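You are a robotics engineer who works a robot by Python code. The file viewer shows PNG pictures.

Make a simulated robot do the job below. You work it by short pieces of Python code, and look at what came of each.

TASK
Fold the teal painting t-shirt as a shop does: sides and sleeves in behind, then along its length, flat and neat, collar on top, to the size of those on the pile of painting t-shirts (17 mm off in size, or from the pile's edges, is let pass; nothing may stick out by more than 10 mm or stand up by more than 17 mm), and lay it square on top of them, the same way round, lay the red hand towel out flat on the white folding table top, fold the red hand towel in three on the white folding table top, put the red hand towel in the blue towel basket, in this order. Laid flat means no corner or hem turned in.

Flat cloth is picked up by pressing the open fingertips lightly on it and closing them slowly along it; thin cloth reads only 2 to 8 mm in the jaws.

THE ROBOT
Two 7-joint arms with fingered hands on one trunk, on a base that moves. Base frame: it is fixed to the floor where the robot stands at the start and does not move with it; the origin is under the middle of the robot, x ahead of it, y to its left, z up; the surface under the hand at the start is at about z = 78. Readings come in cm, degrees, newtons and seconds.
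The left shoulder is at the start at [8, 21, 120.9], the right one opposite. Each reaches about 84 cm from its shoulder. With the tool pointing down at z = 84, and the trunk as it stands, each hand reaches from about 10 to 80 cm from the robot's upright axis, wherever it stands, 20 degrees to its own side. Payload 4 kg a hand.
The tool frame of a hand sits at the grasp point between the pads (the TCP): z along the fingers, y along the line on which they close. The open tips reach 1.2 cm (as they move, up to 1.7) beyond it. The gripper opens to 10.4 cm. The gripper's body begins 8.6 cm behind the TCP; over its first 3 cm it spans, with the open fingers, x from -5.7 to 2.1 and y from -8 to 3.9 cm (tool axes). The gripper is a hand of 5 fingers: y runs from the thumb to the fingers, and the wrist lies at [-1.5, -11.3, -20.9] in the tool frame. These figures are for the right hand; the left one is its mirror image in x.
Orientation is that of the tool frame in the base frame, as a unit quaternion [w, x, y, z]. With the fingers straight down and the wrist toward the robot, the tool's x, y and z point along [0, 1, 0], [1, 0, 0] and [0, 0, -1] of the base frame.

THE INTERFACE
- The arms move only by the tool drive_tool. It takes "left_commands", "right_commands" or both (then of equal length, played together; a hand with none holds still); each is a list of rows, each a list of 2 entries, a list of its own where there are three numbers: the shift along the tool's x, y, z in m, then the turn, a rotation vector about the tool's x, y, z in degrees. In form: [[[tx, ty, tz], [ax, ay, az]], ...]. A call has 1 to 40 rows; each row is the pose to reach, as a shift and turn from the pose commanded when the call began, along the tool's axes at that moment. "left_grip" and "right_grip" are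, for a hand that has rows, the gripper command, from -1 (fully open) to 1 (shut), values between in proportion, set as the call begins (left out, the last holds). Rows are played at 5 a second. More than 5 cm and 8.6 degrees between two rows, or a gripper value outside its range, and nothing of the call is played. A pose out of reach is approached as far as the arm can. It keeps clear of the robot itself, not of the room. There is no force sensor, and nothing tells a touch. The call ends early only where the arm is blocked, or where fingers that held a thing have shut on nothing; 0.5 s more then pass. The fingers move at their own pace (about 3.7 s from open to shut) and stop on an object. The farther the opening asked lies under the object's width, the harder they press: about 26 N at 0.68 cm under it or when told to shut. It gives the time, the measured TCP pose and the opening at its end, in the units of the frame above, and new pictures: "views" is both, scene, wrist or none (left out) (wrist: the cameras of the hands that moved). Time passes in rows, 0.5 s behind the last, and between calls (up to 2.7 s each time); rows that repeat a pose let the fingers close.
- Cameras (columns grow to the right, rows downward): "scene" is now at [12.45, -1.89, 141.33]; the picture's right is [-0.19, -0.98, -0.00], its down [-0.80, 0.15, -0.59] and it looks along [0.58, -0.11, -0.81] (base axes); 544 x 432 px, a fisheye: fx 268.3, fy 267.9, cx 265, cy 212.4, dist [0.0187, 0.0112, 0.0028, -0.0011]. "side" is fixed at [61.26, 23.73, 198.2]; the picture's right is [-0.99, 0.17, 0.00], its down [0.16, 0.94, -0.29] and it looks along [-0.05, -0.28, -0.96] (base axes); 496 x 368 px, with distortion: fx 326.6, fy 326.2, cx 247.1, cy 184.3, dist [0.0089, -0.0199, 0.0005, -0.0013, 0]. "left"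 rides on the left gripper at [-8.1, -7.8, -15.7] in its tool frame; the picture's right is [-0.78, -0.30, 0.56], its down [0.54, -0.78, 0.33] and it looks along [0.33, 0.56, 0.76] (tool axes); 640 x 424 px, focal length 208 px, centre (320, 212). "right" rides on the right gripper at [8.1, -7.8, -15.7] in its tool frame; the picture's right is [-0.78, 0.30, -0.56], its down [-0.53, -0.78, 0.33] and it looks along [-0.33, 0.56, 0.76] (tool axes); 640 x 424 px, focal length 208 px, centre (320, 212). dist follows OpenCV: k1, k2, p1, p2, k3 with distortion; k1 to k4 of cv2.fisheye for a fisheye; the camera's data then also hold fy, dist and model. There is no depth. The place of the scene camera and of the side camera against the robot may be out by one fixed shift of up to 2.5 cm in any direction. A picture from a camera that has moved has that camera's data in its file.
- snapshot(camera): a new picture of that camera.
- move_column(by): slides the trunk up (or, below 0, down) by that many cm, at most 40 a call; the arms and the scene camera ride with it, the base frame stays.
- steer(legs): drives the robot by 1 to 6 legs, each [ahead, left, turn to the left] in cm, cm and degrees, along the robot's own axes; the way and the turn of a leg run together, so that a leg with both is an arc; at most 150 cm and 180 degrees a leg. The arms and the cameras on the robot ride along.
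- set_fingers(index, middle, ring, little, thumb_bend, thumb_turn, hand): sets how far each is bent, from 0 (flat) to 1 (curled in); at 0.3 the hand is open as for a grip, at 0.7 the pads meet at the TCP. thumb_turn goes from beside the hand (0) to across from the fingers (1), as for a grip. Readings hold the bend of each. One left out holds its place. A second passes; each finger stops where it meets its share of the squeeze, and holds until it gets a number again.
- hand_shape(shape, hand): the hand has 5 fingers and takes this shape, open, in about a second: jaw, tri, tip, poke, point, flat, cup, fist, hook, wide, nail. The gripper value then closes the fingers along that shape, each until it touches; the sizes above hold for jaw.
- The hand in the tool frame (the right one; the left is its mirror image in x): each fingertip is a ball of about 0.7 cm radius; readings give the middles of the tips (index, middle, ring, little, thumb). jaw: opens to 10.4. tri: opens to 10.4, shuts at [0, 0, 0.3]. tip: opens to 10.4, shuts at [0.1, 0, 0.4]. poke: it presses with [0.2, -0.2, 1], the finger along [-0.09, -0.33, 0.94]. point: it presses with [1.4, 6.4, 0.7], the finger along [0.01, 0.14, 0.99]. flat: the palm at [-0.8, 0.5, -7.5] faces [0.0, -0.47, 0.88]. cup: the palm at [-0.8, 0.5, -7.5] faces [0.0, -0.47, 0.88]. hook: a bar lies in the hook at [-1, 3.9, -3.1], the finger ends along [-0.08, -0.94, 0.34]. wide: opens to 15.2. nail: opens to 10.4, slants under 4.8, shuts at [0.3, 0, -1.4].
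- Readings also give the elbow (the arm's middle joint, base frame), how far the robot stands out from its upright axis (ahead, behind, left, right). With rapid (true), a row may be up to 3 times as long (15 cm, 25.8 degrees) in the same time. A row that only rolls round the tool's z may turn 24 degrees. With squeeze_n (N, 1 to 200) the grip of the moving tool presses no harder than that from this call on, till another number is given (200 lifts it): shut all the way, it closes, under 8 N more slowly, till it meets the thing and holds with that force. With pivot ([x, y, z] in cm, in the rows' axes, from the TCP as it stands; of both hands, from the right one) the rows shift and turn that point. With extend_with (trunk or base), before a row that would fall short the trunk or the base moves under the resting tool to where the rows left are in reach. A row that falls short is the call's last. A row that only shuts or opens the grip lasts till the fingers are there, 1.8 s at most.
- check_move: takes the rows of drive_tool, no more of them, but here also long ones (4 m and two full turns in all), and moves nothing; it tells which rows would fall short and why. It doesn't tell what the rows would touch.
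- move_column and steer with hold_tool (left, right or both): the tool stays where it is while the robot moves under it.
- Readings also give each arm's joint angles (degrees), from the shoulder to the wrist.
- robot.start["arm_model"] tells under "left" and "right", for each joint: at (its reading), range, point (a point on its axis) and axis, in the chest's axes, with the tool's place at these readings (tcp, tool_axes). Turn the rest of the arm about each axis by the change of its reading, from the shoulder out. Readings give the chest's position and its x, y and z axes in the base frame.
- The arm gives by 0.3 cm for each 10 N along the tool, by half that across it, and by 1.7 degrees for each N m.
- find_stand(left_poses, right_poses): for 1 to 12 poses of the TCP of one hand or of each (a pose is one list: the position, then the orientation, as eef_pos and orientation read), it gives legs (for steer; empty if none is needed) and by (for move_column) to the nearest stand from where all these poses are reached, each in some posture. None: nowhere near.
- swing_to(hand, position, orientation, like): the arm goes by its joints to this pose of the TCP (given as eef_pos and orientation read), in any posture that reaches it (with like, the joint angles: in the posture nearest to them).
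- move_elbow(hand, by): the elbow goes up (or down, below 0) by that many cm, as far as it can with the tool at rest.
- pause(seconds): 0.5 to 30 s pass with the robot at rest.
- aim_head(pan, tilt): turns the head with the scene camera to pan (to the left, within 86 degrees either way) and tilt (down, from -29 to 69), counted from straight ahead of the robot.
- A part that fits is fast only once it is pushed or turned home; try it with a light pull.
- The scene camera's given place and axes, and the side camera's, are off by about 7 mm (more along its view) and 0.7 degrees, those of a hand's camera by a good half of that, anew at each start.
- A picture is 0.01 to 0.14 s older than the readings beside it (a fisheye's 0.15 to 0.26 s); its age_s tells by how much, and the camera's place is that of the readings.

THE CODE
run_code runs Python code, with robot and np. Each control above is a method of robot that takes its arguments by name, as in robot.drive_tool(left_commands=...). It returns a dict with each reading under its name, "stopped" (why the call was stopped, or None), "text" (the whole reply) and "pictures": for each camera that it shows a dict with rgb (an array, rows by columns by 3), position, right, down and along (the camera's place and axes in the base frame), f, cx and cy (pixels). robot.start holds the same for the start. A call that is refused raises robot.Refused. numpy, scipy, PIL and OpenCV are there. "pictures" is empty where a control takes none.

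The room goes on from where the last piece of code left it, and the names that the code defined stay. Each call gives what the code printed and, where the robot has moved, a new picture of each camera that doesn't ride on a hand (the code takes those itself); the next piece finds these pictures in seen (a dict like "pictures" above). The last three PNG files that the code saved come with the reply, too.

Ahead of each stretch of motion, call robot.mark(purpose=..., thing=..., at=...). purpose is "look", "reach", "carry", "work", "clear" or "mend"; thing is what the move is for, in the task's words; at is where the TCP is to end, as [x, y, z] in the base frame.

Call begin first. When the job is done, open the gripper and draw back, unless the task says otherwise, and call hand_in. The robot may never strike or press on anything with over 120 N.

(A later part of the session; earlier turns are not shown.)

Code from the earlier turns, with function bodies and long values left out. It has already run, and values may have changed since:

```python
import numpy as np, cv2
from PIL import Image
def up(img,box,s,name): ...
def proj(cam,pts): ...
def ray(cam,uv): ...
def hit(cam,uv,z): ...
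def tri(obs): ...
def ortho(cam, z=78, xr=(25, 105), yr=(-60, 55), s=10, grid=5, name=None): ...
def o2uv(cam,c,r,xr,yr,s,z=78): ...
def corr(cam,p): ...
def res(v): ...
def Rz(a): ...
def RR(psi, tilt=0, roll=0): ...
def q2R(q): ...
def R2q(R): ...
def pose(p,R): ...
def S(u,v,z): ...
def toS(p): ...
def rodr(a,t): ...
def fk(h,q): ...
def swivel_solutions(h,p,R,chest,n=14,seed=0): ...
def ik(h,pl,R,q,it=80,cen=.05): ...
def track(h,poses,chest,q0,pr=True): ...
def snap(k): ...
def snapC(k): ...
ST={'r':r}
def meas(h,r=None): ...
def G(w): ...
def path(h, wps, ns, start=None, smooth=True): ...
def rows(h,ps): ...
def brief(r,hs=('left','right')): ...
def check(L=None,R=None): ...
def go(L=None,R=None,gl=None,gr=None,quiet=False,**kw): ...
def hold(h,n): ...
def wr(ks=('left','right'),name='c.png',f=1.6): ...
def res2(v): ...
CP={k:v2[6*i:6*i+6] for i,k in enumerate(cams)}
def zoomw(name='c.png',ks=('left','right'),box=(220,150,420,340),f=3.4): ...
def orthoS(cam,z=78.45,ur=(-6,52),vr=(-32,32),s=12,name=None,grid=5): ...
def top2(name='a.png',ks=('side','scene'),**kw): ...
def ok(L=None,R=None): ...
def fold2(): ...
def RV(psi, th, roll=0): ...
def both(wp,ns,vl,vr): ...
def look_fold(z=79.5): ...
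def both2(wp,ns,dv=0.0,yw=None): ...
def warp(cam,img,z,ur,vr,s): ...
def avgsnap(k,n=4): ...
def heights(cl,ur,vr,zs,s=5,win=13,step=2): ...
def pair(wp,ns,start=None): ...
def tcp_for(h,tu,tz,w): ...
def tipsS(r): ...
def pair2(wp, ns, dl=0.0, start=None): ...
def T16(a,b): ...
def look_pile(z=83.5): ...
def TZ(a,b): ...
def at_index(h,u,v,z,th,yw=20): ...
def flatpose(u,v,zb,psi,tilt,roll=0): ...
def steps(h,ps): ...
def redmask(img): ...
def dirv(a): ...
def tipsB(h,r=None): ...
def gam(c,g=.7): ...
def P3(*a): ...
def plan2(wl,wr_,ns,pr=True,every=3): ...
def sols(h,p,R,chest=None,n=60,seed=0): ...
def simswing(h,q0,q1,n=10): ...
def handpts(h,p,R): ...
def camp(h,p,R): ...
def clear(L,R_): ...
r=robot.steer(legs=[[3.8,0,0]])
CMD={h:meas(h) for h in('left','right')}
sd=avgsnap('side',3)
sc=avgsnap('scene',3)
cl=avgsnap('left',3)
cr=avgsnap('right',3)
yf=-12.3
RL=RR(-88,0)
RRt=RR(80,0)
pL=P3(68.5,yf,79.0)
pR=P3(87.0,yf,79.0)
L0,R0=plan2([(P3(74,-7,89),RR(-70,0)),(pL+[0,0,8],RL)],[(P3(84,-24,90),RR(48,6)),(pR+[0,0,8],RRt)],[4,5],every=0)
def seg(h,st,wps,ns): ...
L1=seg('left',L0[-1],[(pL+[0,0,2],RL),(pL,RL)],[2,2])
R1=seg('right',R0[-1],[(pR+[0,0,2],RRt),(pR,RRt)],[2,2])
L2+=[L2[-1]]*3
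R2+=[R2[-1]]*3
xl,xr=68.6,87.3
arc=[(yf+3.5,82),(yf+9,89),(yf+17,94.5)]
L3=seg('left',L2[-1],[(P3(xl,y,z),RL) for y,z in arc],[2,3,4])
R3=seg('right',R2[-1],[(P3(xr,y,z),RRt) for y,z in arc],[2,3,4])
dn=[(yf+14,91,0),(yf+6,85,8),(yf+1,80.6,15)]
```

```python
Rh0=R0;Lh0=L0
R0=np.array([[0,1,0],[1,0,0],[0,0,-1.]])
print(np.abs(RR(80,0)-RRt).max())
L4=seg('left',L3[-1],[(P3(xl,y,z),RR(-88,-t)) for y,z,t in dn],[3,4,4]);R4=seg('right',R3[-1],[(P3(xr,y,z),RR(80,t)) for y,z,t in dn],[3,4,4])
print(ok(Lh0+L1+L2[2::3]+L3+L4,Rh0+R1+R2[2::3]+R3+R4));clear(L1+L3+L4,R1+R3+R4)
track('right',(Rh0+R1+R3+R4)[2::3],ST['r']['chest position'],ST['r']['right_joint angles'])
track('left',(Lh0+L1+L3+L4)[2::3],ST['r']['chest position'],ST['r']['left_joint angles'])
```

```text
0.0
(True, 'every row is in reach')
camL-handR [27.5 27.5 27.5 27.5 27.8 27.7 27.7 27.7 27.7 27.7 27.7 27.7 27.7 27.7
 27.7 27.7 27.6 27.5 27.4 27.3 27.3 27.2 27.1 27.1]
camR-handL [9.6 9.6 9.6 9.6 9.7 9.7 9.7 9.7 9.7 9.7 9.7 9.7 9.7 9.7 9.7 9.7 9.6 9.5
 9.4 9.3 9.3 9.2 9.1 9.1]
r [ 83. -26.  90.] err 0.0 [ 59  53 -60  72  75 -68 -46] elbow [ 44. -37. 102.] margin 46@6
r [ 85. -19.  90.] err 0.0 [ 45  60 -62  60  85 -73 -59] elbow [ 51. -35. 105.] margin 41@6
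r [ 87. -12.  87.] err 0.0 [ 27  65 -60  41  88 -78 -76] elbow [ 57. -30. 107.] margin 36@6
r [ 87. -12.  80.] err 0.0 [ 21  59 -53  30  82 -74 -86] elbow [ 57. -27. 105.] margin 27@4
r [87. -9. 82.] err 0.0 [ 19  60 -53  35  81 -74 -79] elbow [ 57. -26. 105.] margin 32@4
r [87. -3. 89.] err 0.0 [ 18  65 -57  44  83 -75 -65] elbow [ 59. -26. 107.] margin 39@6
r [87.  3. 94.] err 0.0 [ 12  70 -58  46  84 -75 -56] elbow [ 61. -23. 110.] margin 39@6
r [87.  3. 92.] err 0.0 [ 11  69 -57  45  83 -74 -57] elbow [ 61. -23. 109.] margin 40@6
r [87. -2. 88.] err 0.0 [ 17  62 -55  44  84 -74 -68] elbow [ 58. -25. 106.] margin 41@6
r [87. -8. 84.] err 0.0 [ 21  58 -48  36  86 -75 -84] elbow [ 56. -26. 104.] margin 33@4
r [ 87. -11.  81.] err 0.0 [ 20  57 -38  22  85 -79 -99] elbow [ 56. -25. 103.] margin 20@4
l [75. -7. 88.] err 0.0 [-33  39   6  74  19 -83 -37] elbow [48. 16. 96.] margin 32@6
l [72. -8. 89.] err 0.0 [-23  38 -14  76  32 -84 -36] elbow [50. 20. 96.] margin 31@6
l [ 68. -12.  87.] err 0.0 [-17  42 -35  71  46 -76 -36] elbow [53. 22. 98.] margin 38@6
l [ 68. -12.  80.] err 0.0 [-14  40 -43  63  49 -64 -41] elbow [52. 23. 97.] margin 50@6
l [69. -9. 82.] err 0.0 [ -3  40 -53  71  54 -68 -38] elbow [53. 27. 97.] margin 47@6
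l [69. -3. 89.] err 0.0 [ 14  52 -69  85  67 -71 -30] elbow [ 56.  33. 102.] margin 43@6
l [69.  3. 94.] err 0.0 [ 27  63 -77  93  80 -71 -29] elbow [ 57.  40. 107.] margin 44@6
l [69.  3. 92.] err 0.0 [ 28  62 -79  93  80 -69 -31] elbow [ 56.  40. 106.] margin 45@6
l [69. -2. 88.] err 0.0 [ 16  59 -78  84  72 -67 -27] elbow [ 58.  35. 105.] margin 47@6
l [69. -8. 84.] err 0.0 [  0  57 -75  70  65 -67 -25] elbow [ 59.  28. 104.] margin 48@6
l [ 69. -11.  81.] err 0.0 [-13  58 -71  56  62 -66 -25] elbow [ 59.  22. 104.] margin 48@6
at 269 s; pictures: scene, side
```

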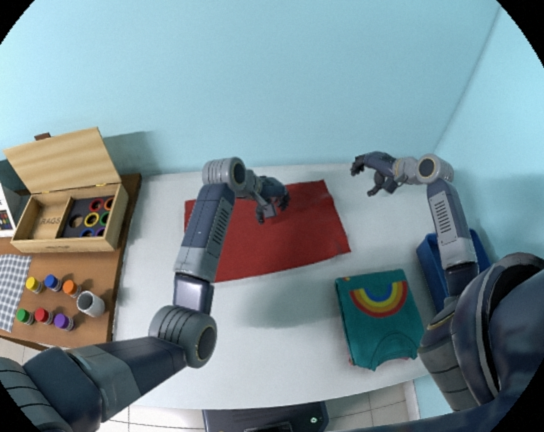

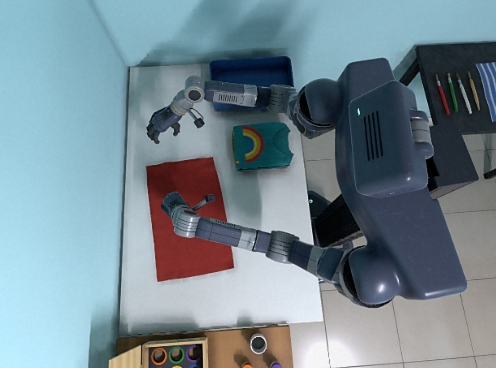

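```python
robot.mark(purpose='reach',thing='red hand towel (first fold line)',at=[float(x) for x in pR])
Lh0,Rh0=plan2([(P3(76,-7,90),RR(-66,0)),(P3(72,-9,91),RR(-78,0)),(pL+[0,0,10.5],RL)],[(P3(82.5,-28,90.5),RR(36,8)),(P3(85,-20,91),RR(58,4)),(pR+[0,0,10.5],RRt)],[3,4,4],every=0)
r=go(Lh0,Rh0,quiet=True)
sd=snapC('side')
L1=path('left',[(pL+[0,0,2],RL),(pL,RL)],[3,2]);R1=path('right',[(pR+[0,0,2],RRt),(pR,RRt)],[3,2])
print(steps('left',L1),ok(L1,R1))
r=go(L1,R1)
r=go(L2,R2,gl=1,gr=1)
P4=wr()
```

```text
(np.float64(3.27), np.float64(3.0)) (np.float64(2.16), np.float64(6.16)) (True, 'every row is in reach')
sep [25.  23.4 22.  20.5 19.  17.8 17.  16.7 16.8 17.5 18.5]
(np.float64(3.63), np.float64(0.0)) (True, 'every row is in reach')
t 274.2 stopped None chest z 120.86
  left [ 68.54 -12.3   79.43] dev [0.04 0.   0.43] [-0.2 -0.3  0.1] w 5.63 bend [0.49, 0.49, 0.48, 0.49, 0.47, 1.0] q [-46  35  14  63  23 -75 -58] el [44.3, 14.9, 95.1]
    tips z [78.98 79.13 79.46 80.77 79.15] y [3.44, 3.55, 3.65, 3.74, -3.63]
  right [ 87.   -12.28  79.38] dev [0.   0.02 0.38] [ 0.2 -0.1 -0.1] w 5.57 bend [0.49, 0.49, 0.49, 0.48, 0.49, 1.0] q [ 23  60 -60  31  88 -72 -86] el [56.8, -27.3, 105.1]
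    tips z [79.02 79.06 79.35 80.58 78.98] y [3.46, 3.39, 3.43, 3.82, -3.7]
t 277.1 stopped None chest z 120.86
  left [68.65 -9.59 79.55] dev [ 0.15 -0.09  0.55] [-0.3 -0.5  0.1] w 0.0 bend [0.69, 0.7, 0.72, 0.72, 0.7, 1.0] q [-43  32  15  67  24 -78 -60] el [43.6, 16.2, 94.3]
    tips z [79.16 79.18 79.53 80.77 79.09] y [0.55, 0.72, 0.02, 0.15, -0.97]
  right [87.5  -9.54 79.42] dev [0.01 0.   0.42] [-0.1  0.   0. ] w 0.0 bend [0.7, 0.72, 0.72, 0.72, 0.65, 1.0] q [ 20  61 -62  30  90 -70 -84] el [57.7, -26.1, 105.6]
    tips z [78.98 79.11 79.36 80.74 79.2 ] y [0.18, 0.09, -0.07, 0.11, -1.39]
at 277 s; pictures: scene, side, c.png
```

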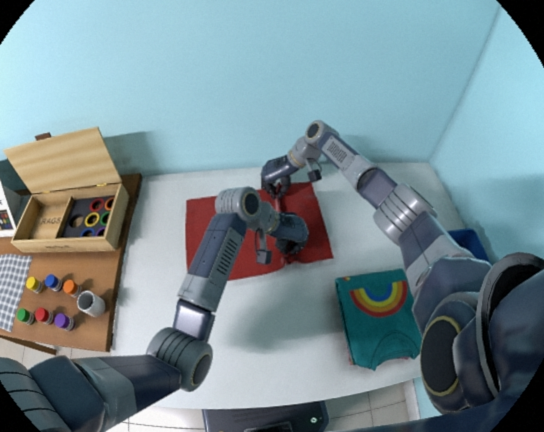

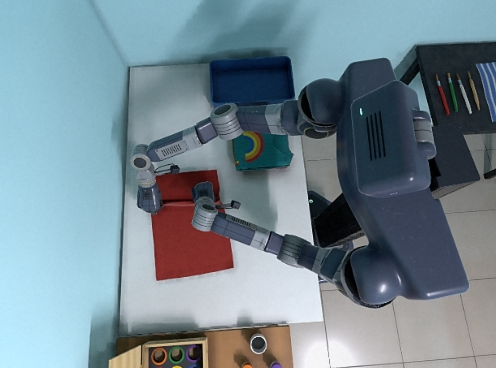

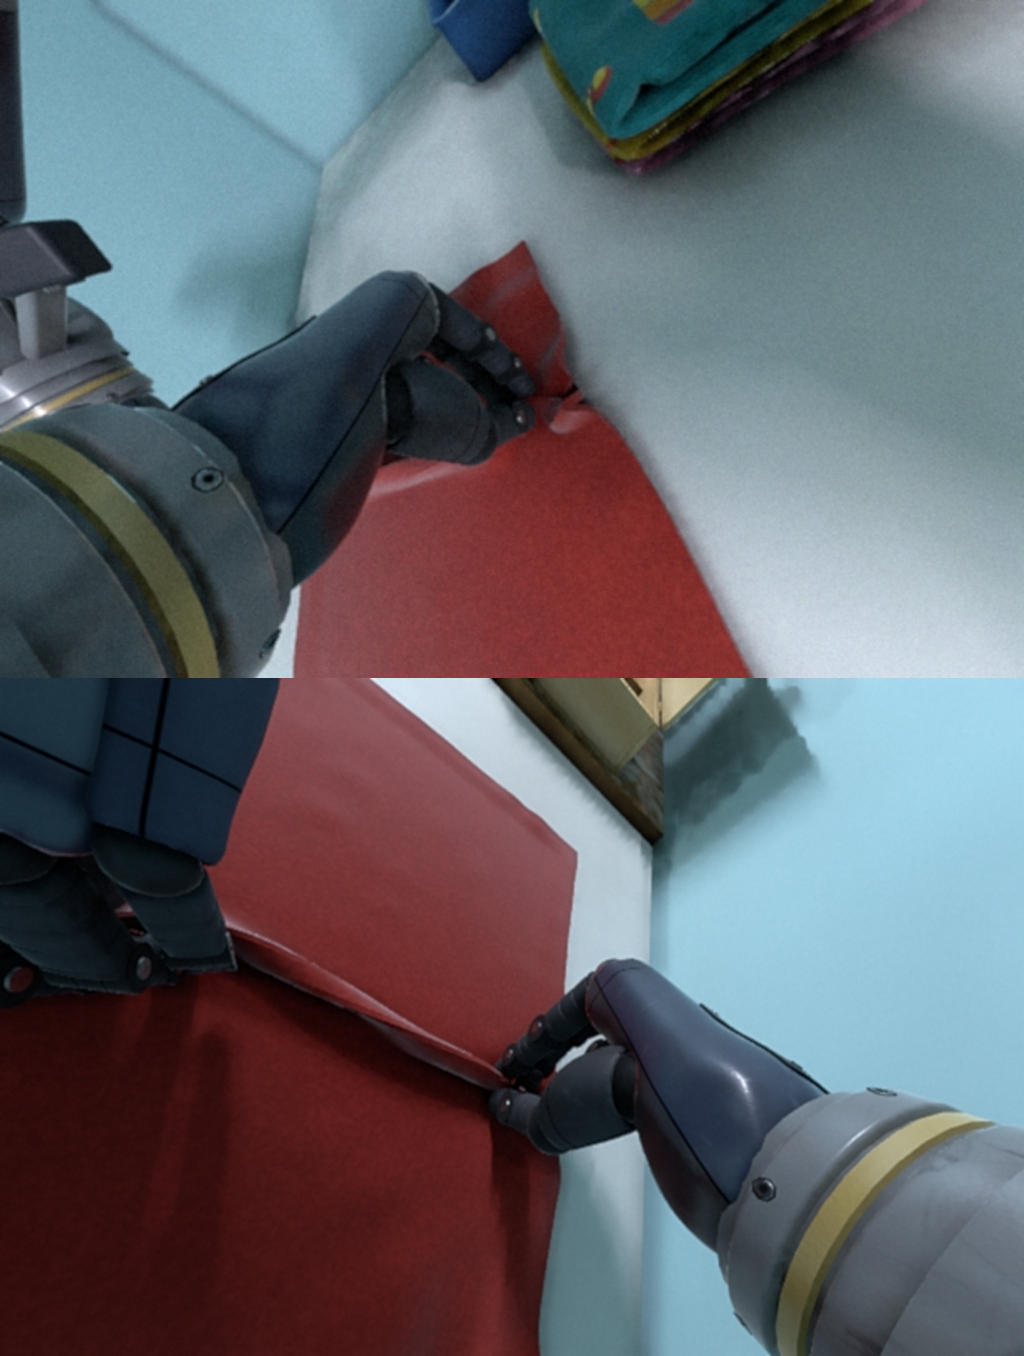

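```python
robot.mark(purpose='work',thing='red hand towel (fold the first third under)',at=[87.3,yf+17,94.5])
r=go(L3,R3)
P4=wr()
sd=snapC('side');sc=snapC('scene')
Image.fromarray(np.hstack([cv2.resize(gam(sc)['rgb'][150:290,170:320],None,fx=5,fy=5,interpolation=cv2.INTER_CUBIC),cv2.resize(gam(sd)['rgb'][160:300,120:270],None,fx=5,fy=5,interpolation=cv2.INTER_CUBIC)])).save('a.png')
```

```text
t 280.1 stopped None chest z 120.83
  left [68.64  4.72 94.52] dev [0.04 0.02 0.02] [ 0.1 -0.1  0.1] w 0.0 bend [0.7, 0.7, 0.72, 0.72, 0.75, 1.0] q [ -28   35   16   95   29 -115  -58] el [47.3, 18.4, 95.2]
    tips z [94.16 94.18 94.49 95.72 94.57] y [0.4, 0.58, 0.02, 0.15, 0.23]
  right [87.35  4.74 94.48] dev [ 0.05  0.04 -0.02] [-0.1  0.   0. ] w 0.0 bend [0.7, 0.71, 0.72, 0.72, 0.66, 1.0] q [ 11  72 -62  46  86 -74 -53] el [61.5, -22.6, 110.9]
    tips z [94.04 94.14 94.42 95.8  94.17] y [0.2, 0.1, -0.07, 0.11, -1.26]
at 282 s; pictures: scene, side, c.png, a.png
```

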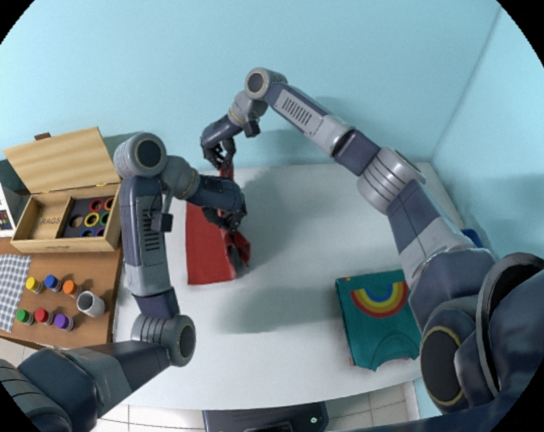

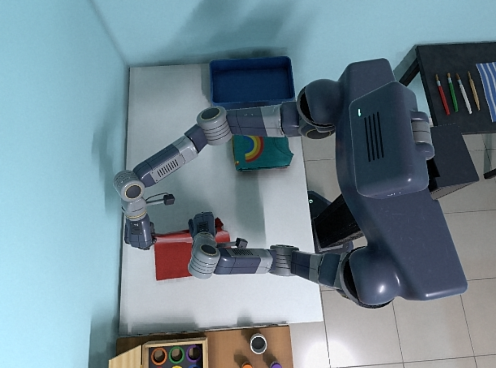

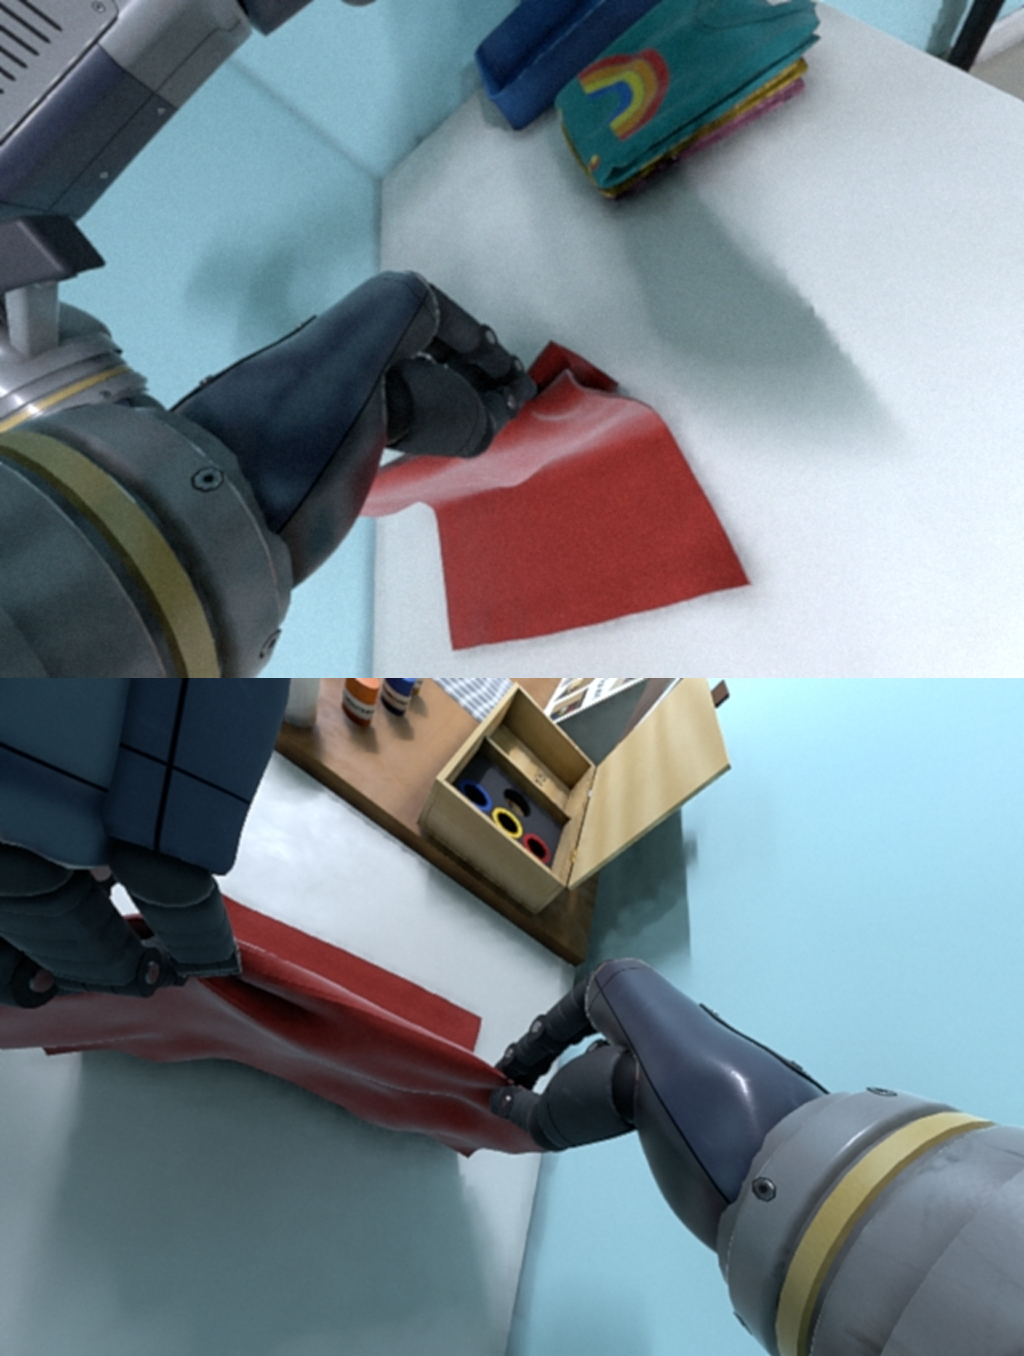

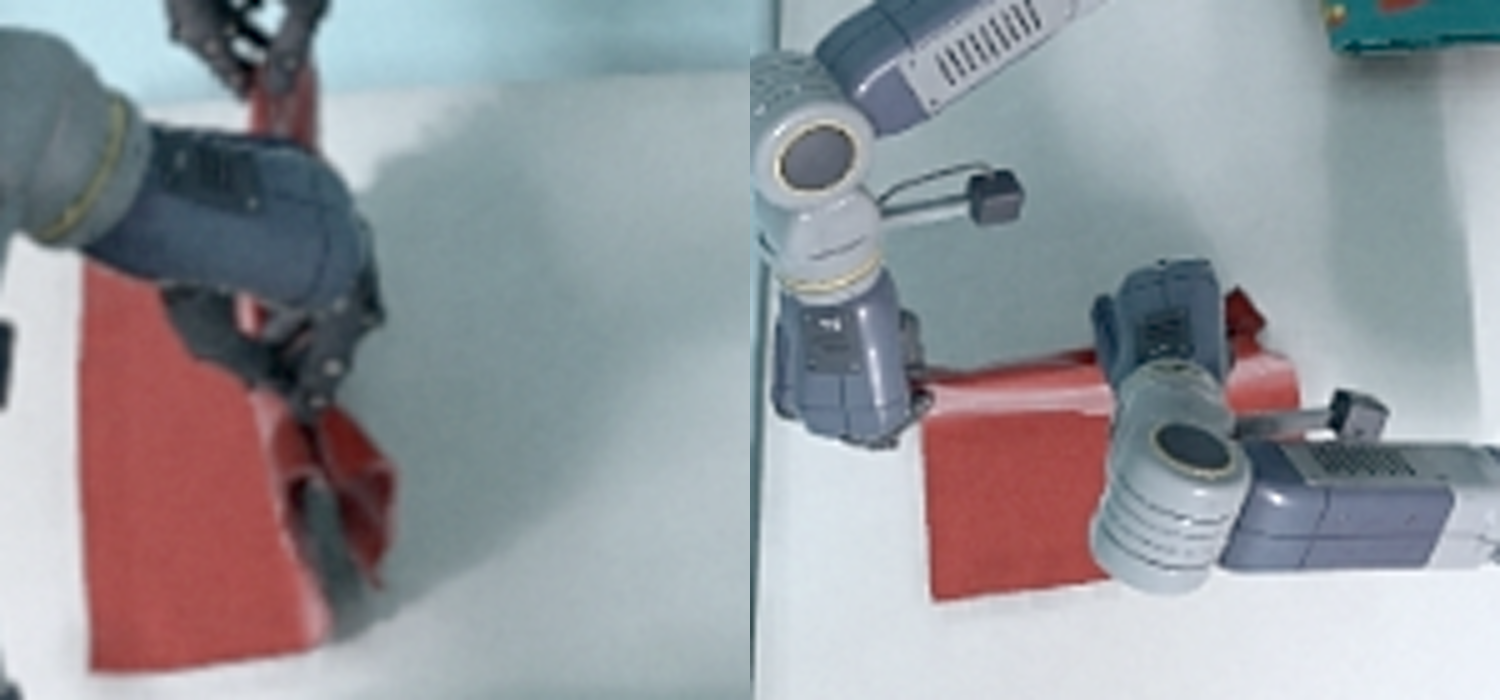

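```python
print(ST['r']['left_fingertips'])
cl=avgsnap('left',3);cr=avgsnap('right',3);sd=avgsnap('side',2);sc=avgsnap('scene',3)
up(gam(cl)['rgb'],(260,180,430,310),7,'a.png')
up(gam(cr)['rgb'],(0,120,380,330),3.6,'b.png')
up(gam(sc)['rgb'],(200,200,270,295),11,'c.png')
print('C',tri([(sc,np.array([246.,267.5])),(cr,np.array([29.,235.]))]))
```

```text
[[-0.71, 0.4, 0.36], [1.16, 0.58, 0.34], [2.79, 0.02, 0.04], [4.2, 0.15, -1.19], [0.18, 0.23, -0.05]]
C (array([65.09899187,  1.95702641, 81.38558682]), [array([ 1., -0.]), array([ 2.7, -2.3])])
at 283 s; pictures: a.png, b.png, c.png
```

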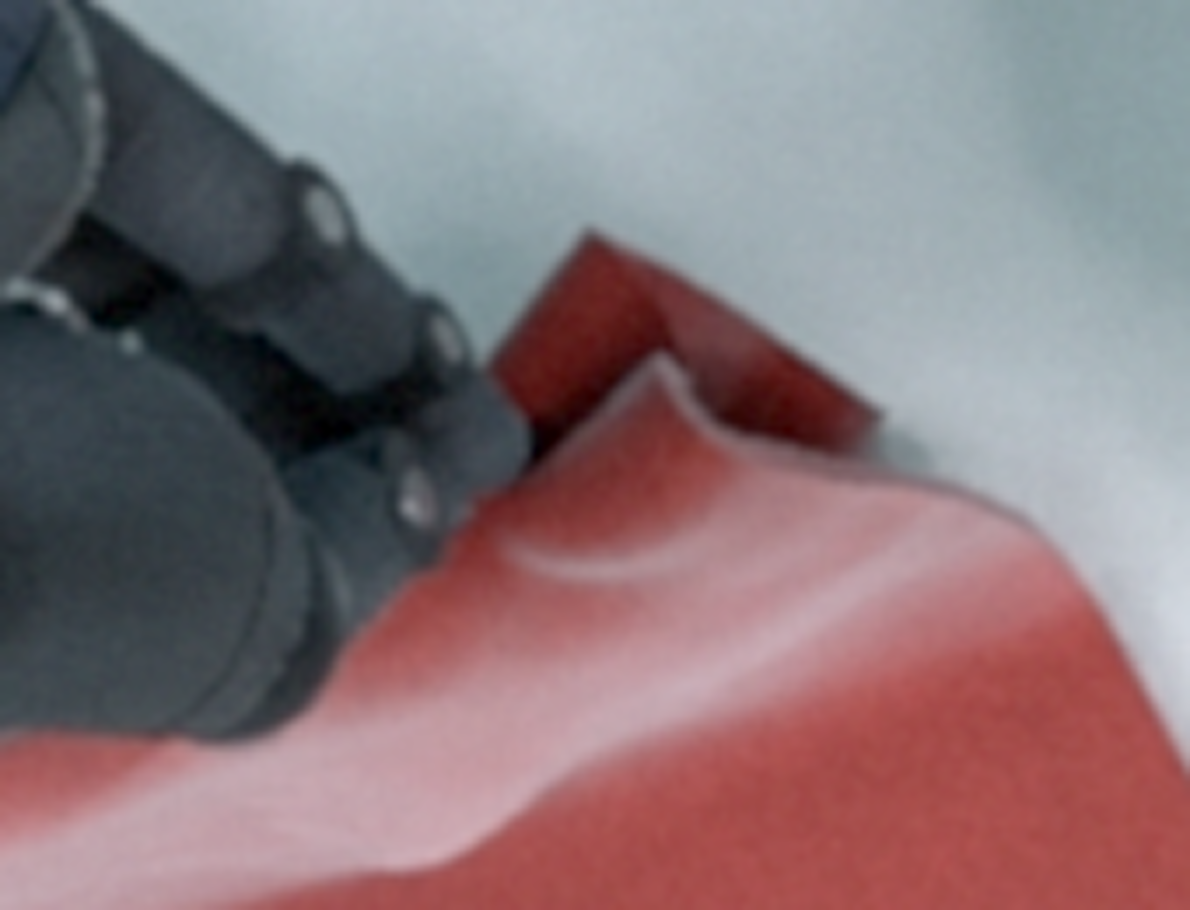

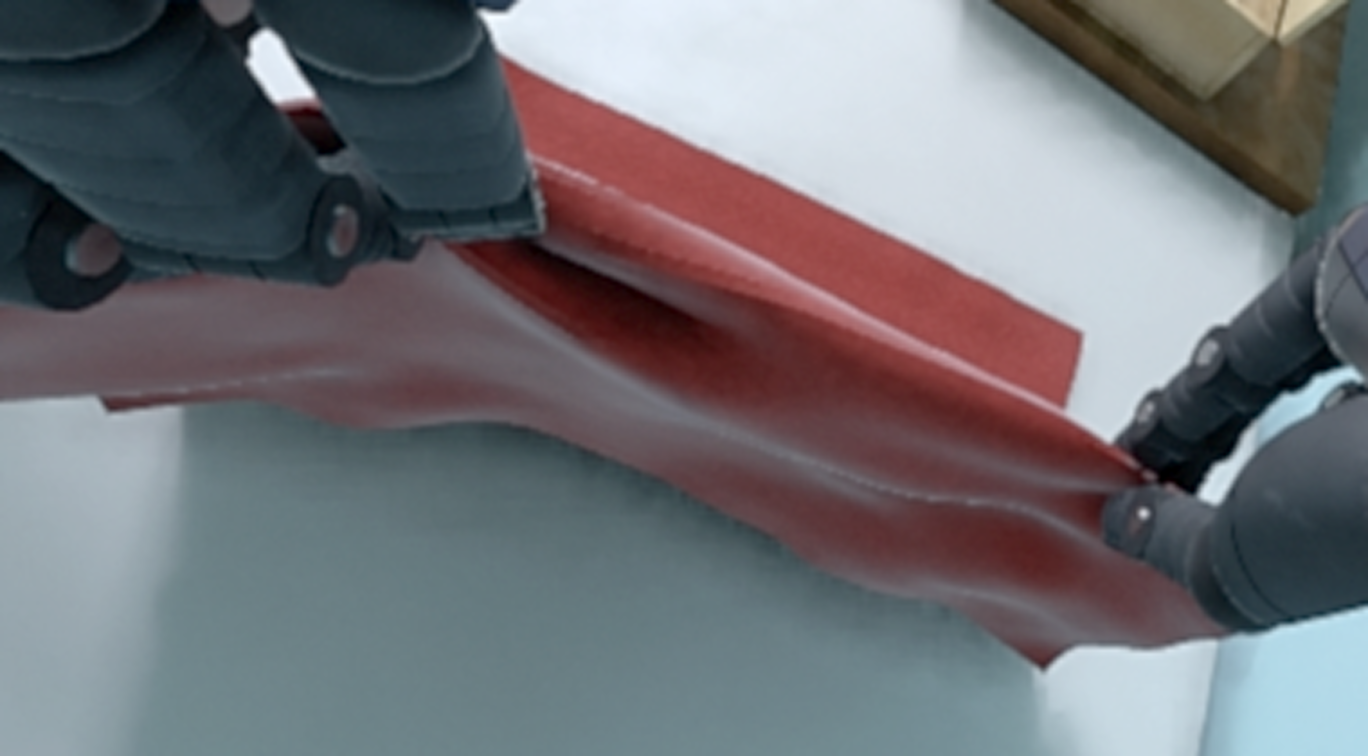

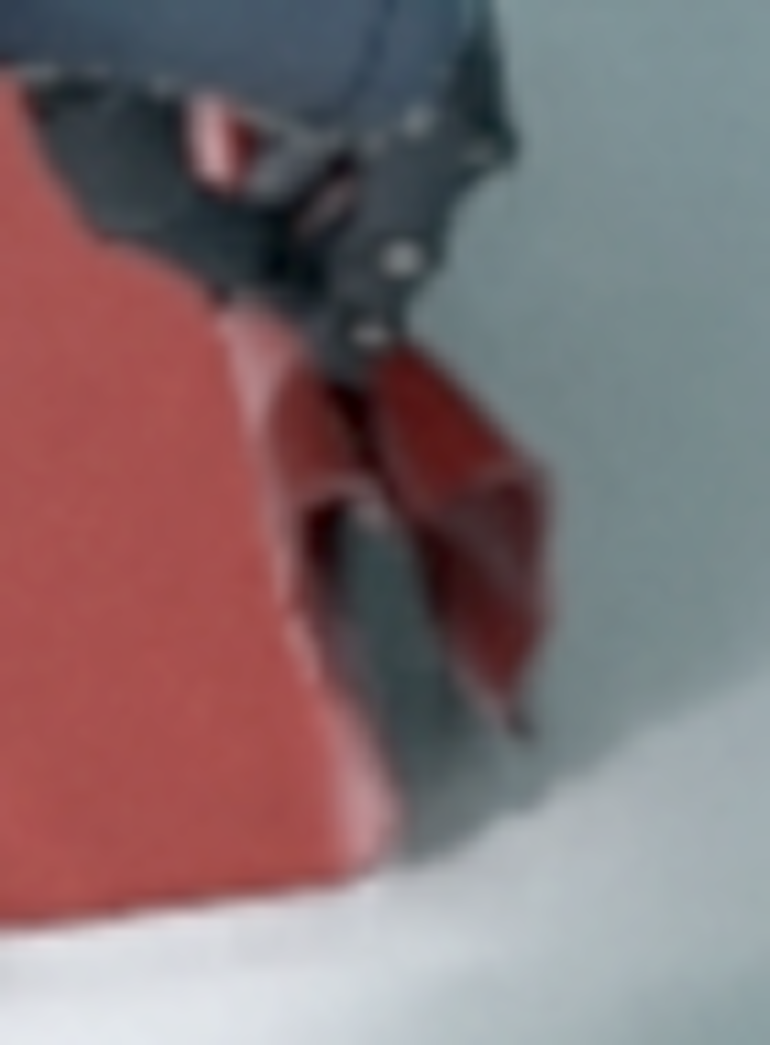

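```python
dn=[(6.2,92.4,0),(0,89.4,3),(-6,84.8,9),(yf+.8,80.8,15)]
L4,R4=plan2([(P3(68.6,y,z),RR(-88,-t)) for y,z,t in dn],[(P3(87.2,y,z),RR(80,t)) for y,z,t in dn],[2,3,3,4],every=0)
robot.mark(purpose='work',thing='red hand towel (fold the first third under)',at=[87.2,yf+.8,80.8])
if ok(L4,R4)[0]:
    r=go(L4,R4)
    P4=wr()
    sd=snapC('side');sc=snapC('scene')
    Image.fromarray(np.hstack([ortho(gam(c),78.8,(58,96),(-22,24),16,2) for c in (sd,sc)])).save('a.png')
```

```text
(np.float64(2.74), np.float64(2.0)) (np.float64(2.74), np.float64(2.0)) (True, 'every row is in reach')
sep [18.6 18.6 18.6 18.6 18.6 18.6 18.6 18.6 18.6 18.6 18.6 18.6]
t 286.3 stopped None chest z 120.82
  left [ 68.54 -11.53  80.8 ] dev [-0.06 -0.03  0.  ] [-0.1  0.1 -0.1] w 0.0 bend [0.7, 0.7, 0.72, 0.72, 0.75, 1.0] q [-44  42   3  57  14 -84 -47] el [47.3, 13.2, 97.4]
    tips z [80.35 80.32 80.75 81.9  80.79] y [0.4, 0.58, 0.02, 0.15, 0.23]
  right [ 87.19 -11.54  80.76] dev [-0.01 -0.04 -0.04] [-0.1  0.3  0.1] w 0.0 bend [0.7, 0.71, 0.72, 0.72, 0.67, 1.0] q [ 24  59 -53  25  98 -76 -97] el [56.2, -27.4, 104.3]
    tips z [80.39 80.32 80.67 82.05 80.14] y [0.2, 0.19, -0.07, 0.11, -1.19]
at 286 s; pictures: scene, side, c.png, a.png
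```

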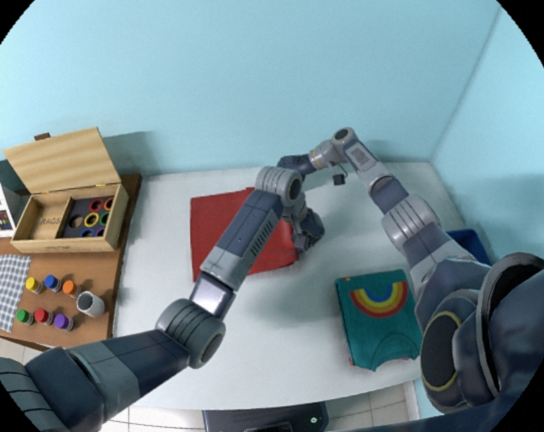

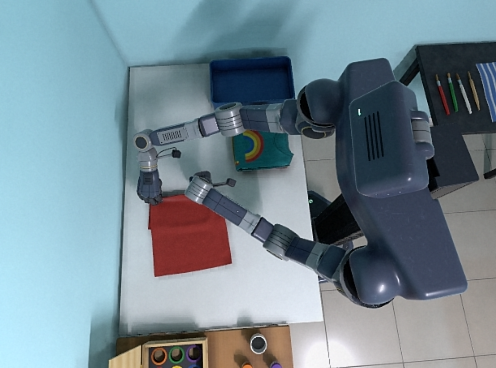

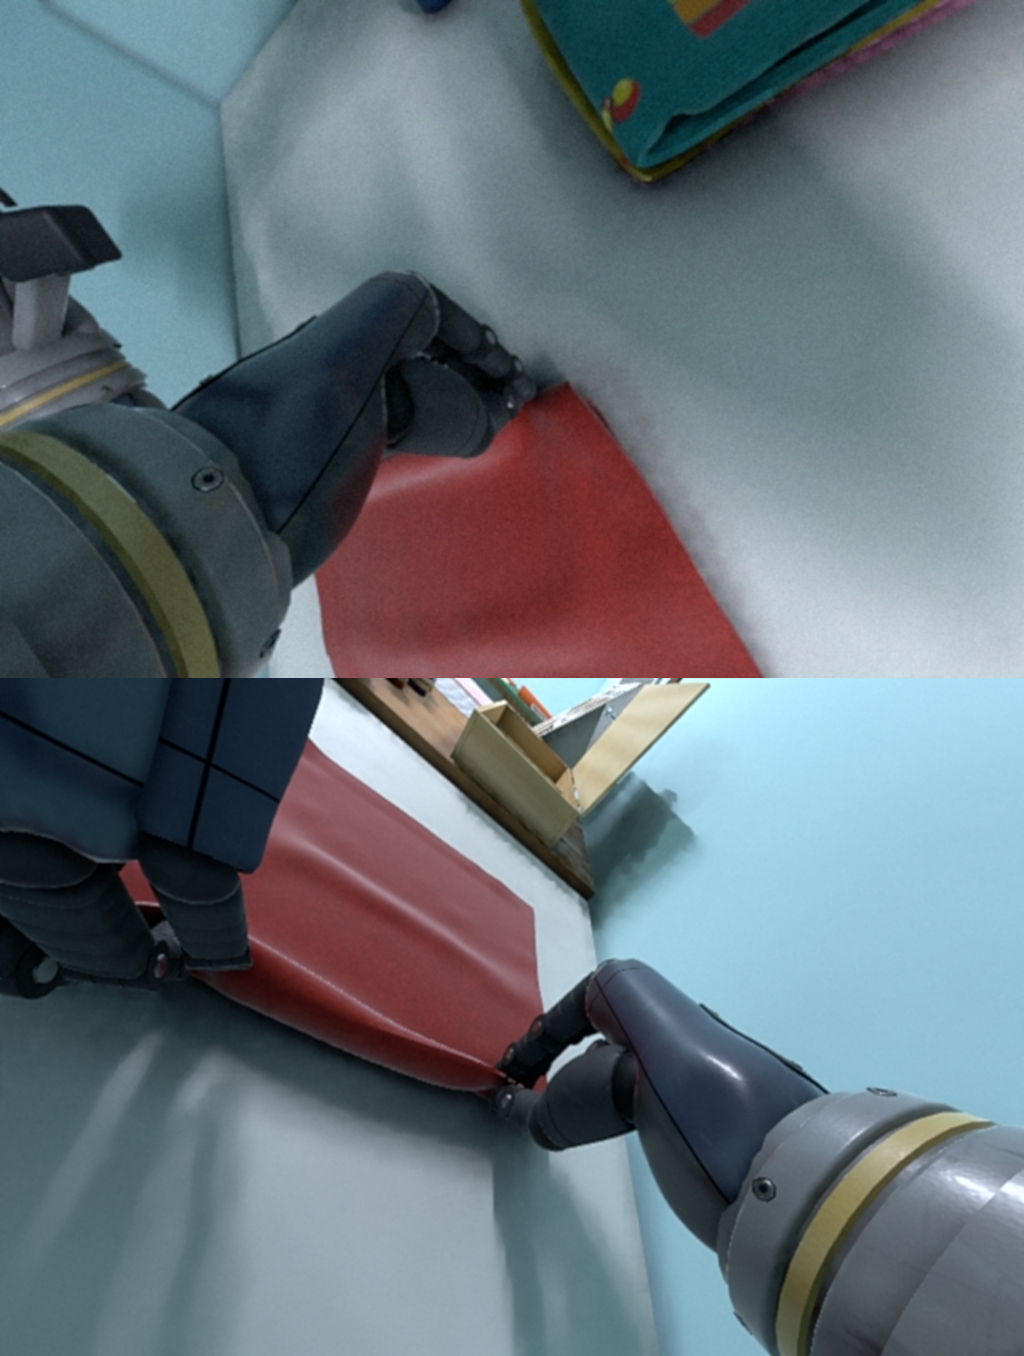

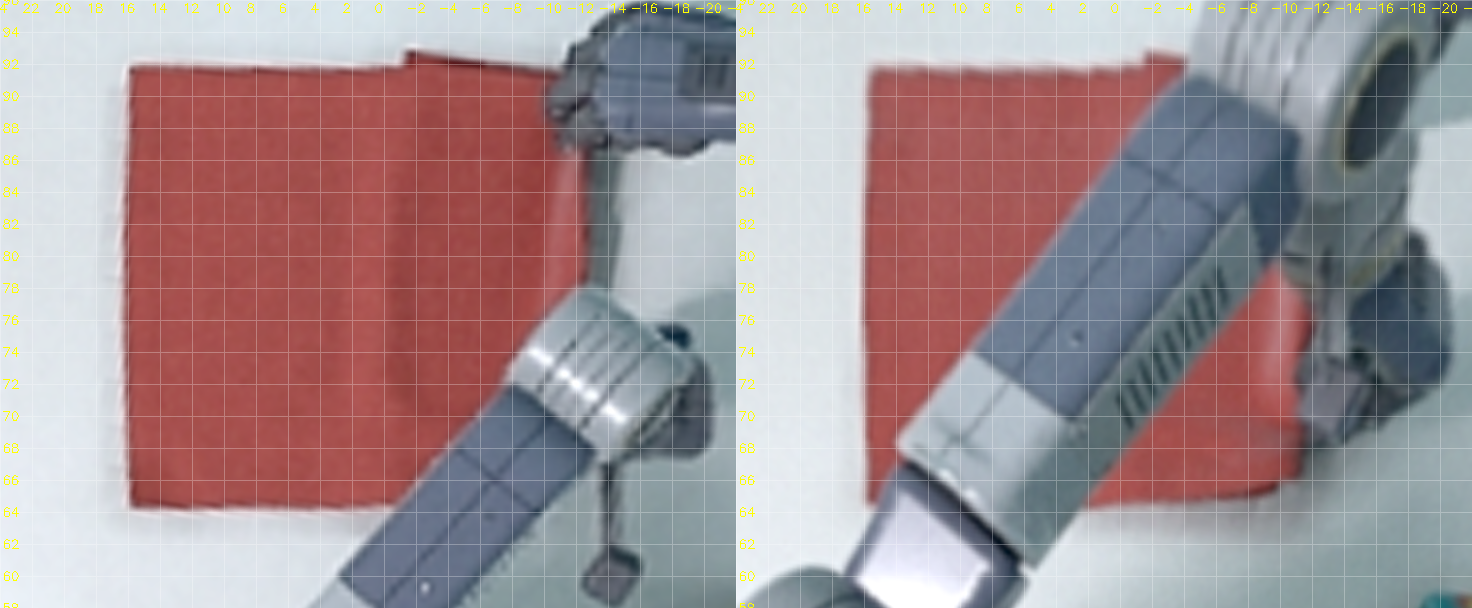

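```python
pl,Rl=CMD['left'];pr,Rr=CMD['right']
L,R_=plan2([(pl+[0,-1.6,.2],RR(-88,-10)),(pl+[0,-1.6,3.5],RR(-88,-5)),(P3(68.6,-8,88),RR(-88,0))],[(pr+[-.2,-1.6,.2],RR(79,10)),(pr+[-.2,-1.6,3.5],RR(79,5)),(P3(87,-8,88),RR(80,0))],[5,2,3],every=0)
robot.mark(purpose='clear',thing='red hand towel (first fold)',at=[87,-8,88])
if ok(L,R_)[0]:
    r=go(L,R_,gl=G(5.6),gr=G(5.6))
    P4=wr()
    sd=snapC('side');sc=snapC('scene');cl=corr(P4['left'],CP['left']);cr=corr(P4['right'],CP['right'])
    o=[ortho(gam(c),78.8,(58,96),(-22,24),16,2) for c in (sd,sc,cl,cr)]
    Image.fromarray(np.vstack([np.hstack(o[:2]),np.hstack(o[2:])])).save('a.png')
```

```text
(np.float64(2.75), np.float64(2.5)) (np.float64(2.75), np.float64(2.5)) (True, 'every row is in reach')
sep [18.5 18.5 18.4 18.4 18.4 18.4 18.4 18.4 18.4 18.4]
t 289.4 stopped None chest z 120.78
  left [68.64 -7.94 88.03] dev [0.04 0.06 0.03] [-0.1  0.1 -0.1] w 5.57 bend [0.49, 0.49, 0.49, 0.49, 0.48, 1.0] q [-40  36  11  78  25 -92 -53] el [45.7, 15.8, 95.3]
    tips z [87.64 87.69 88.07 89.18 87.73] y [3.5, 3.55, 3.5, 3.72, -3.66]
  right [86.99 -8.   87.99] dev [-0.01  0.   -0.01] [-0.1  0.2 -0.1] w 5.54 bend [0.49, 0.48, 0.48, 0.49, 0.49, 1.0] q [ 25  65 -62  46  88 -76 -69] el [57.7, -28.6, 107.4]
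    tips z [87.64 87.6  87.88 89.17 87.74] y [3.53, 3.52, 3.59, 3.71, -3.66]
at 289 s; pictures: scene, side, c.png, a.png
```

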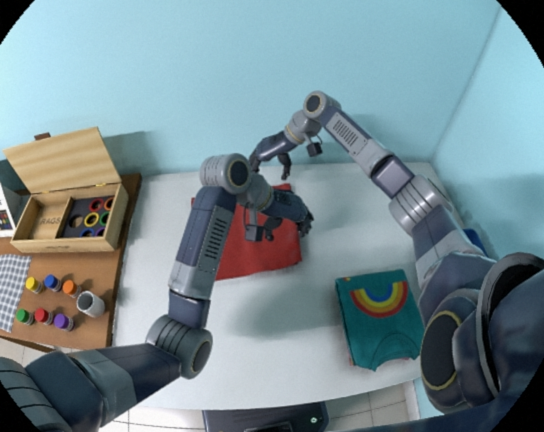

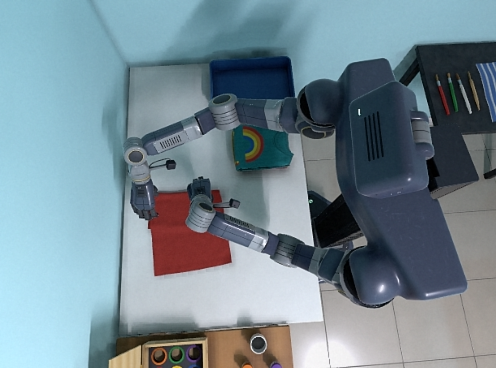

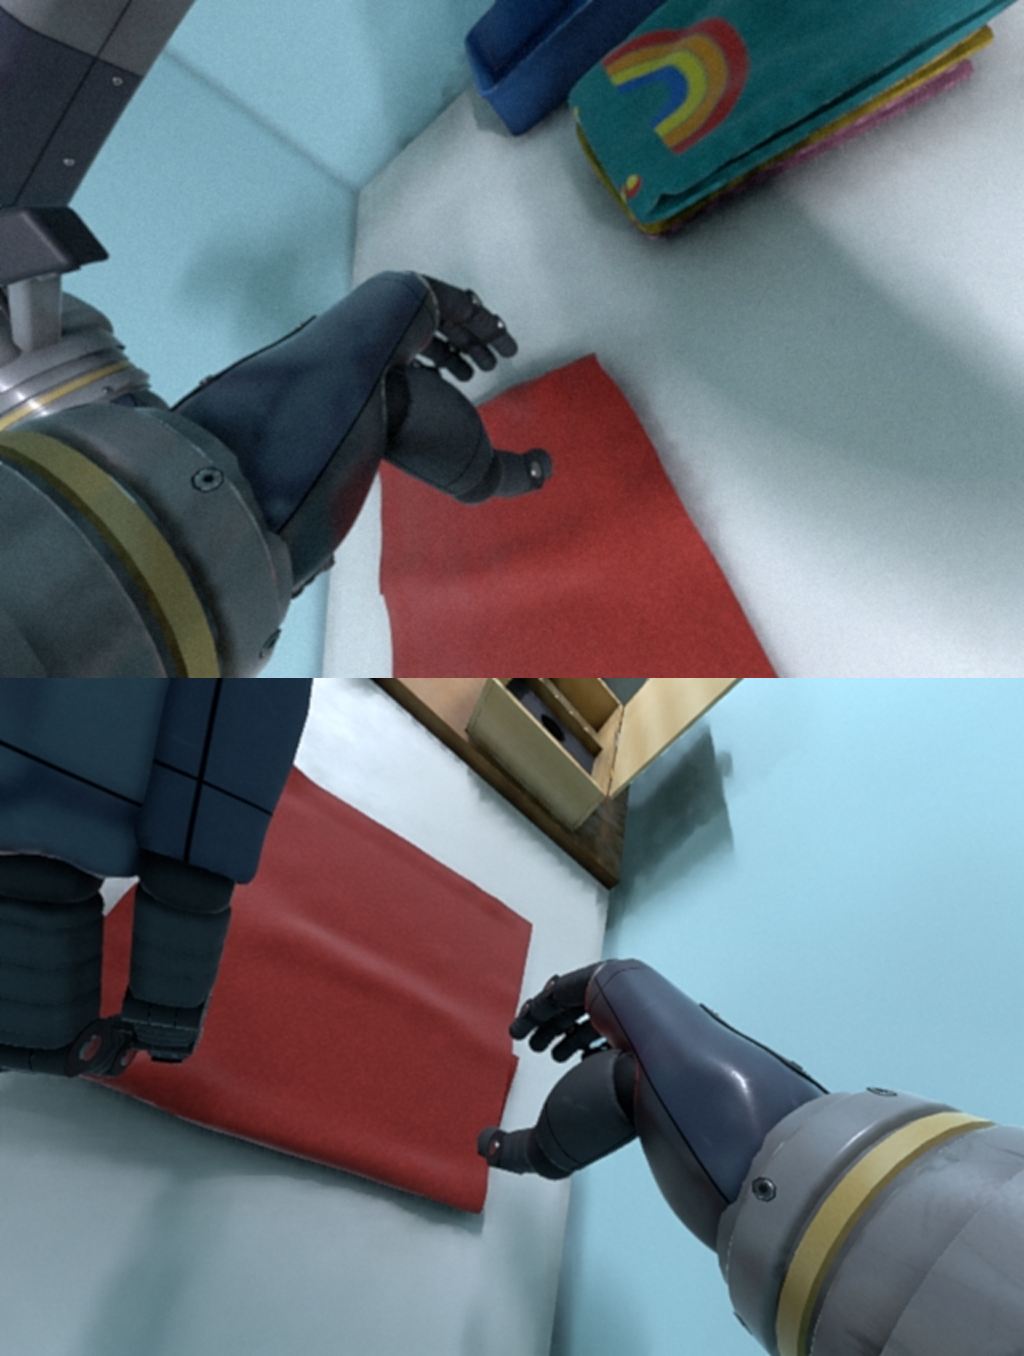

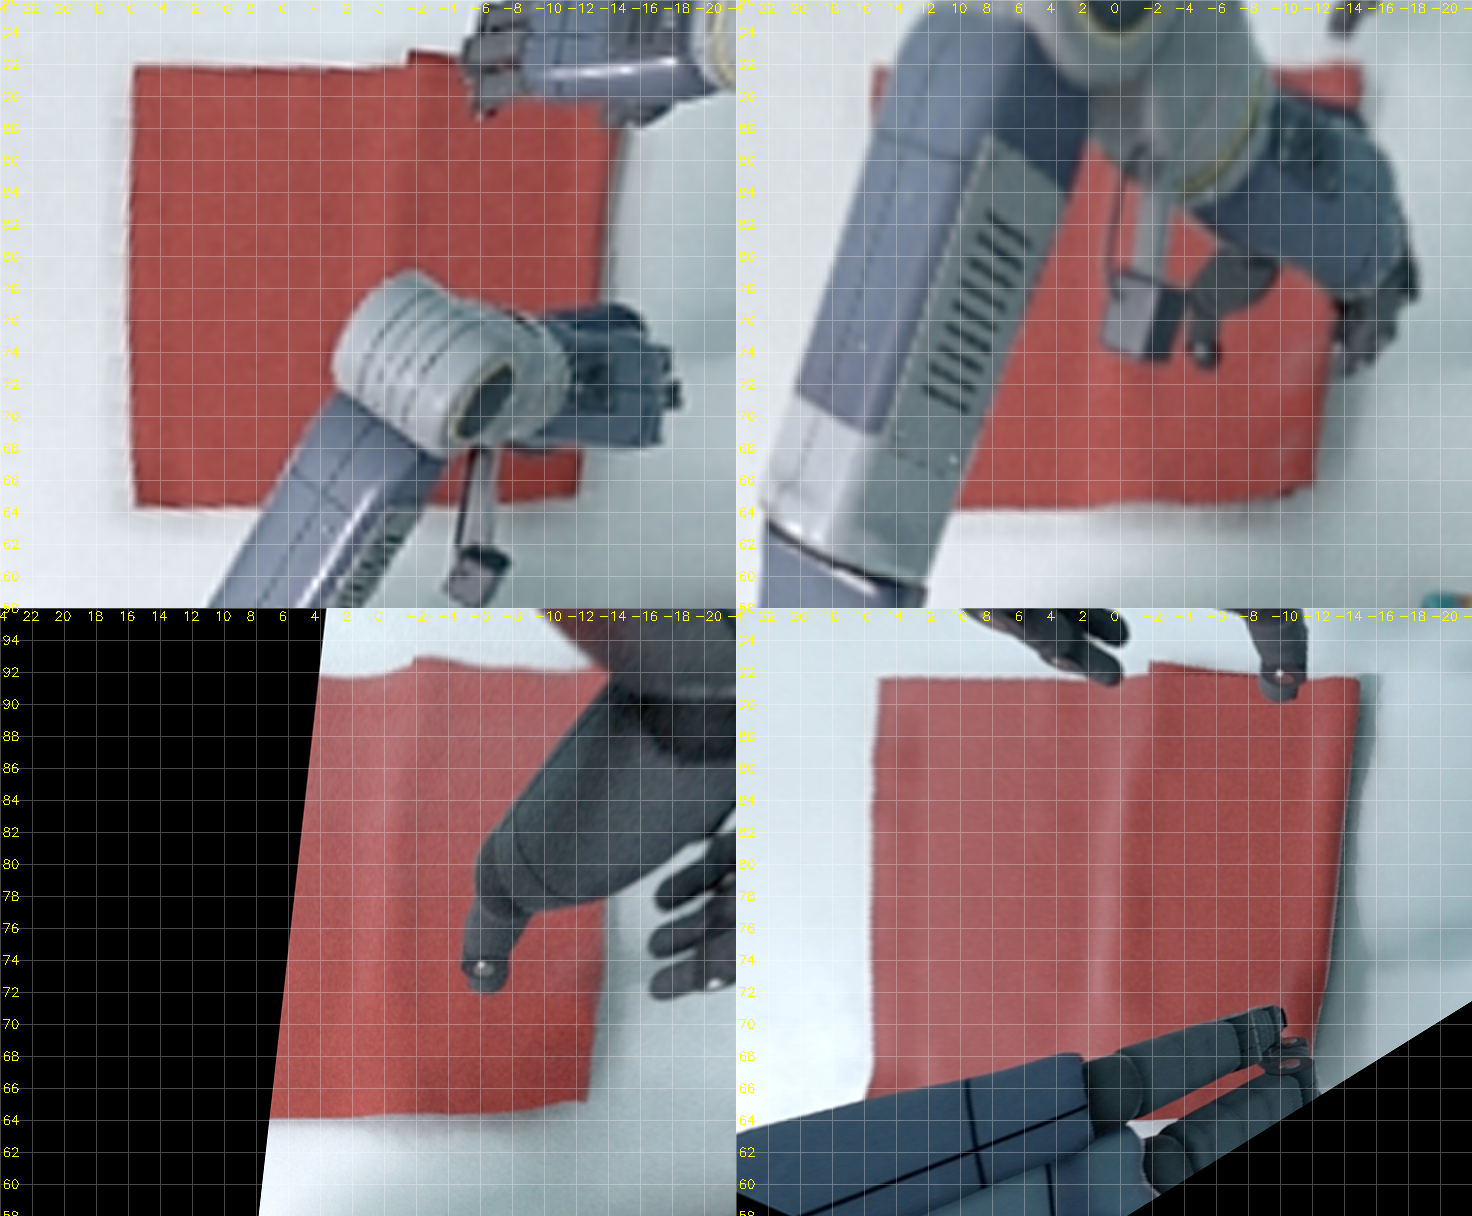

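```python
sc=avgsnap('scene',8);cl=avgsnap('left',4);sd=avgsnap('side',3)
up(gam(sc,.6)['rgb'],(210,235,320,290),13,'a.png')
up(gam(cl,.6)['rgb'],(320,200,500,424),4,'b.png')
print(tri([(sc,np.array([301.5,261.])),(corr(P4['left'],CP['left']),np.array([371.5,221.]))]),cl['position'])
```

```text
(array([ 64.784274  , -11.703156  ,  80.35728904]), [array([ 0.1, -0.2]), array([0.4, 0.1])]) [ 60.30428736  -0.38887506 103.537616  ]
at 289 s; pictures: a.png, b.png
```

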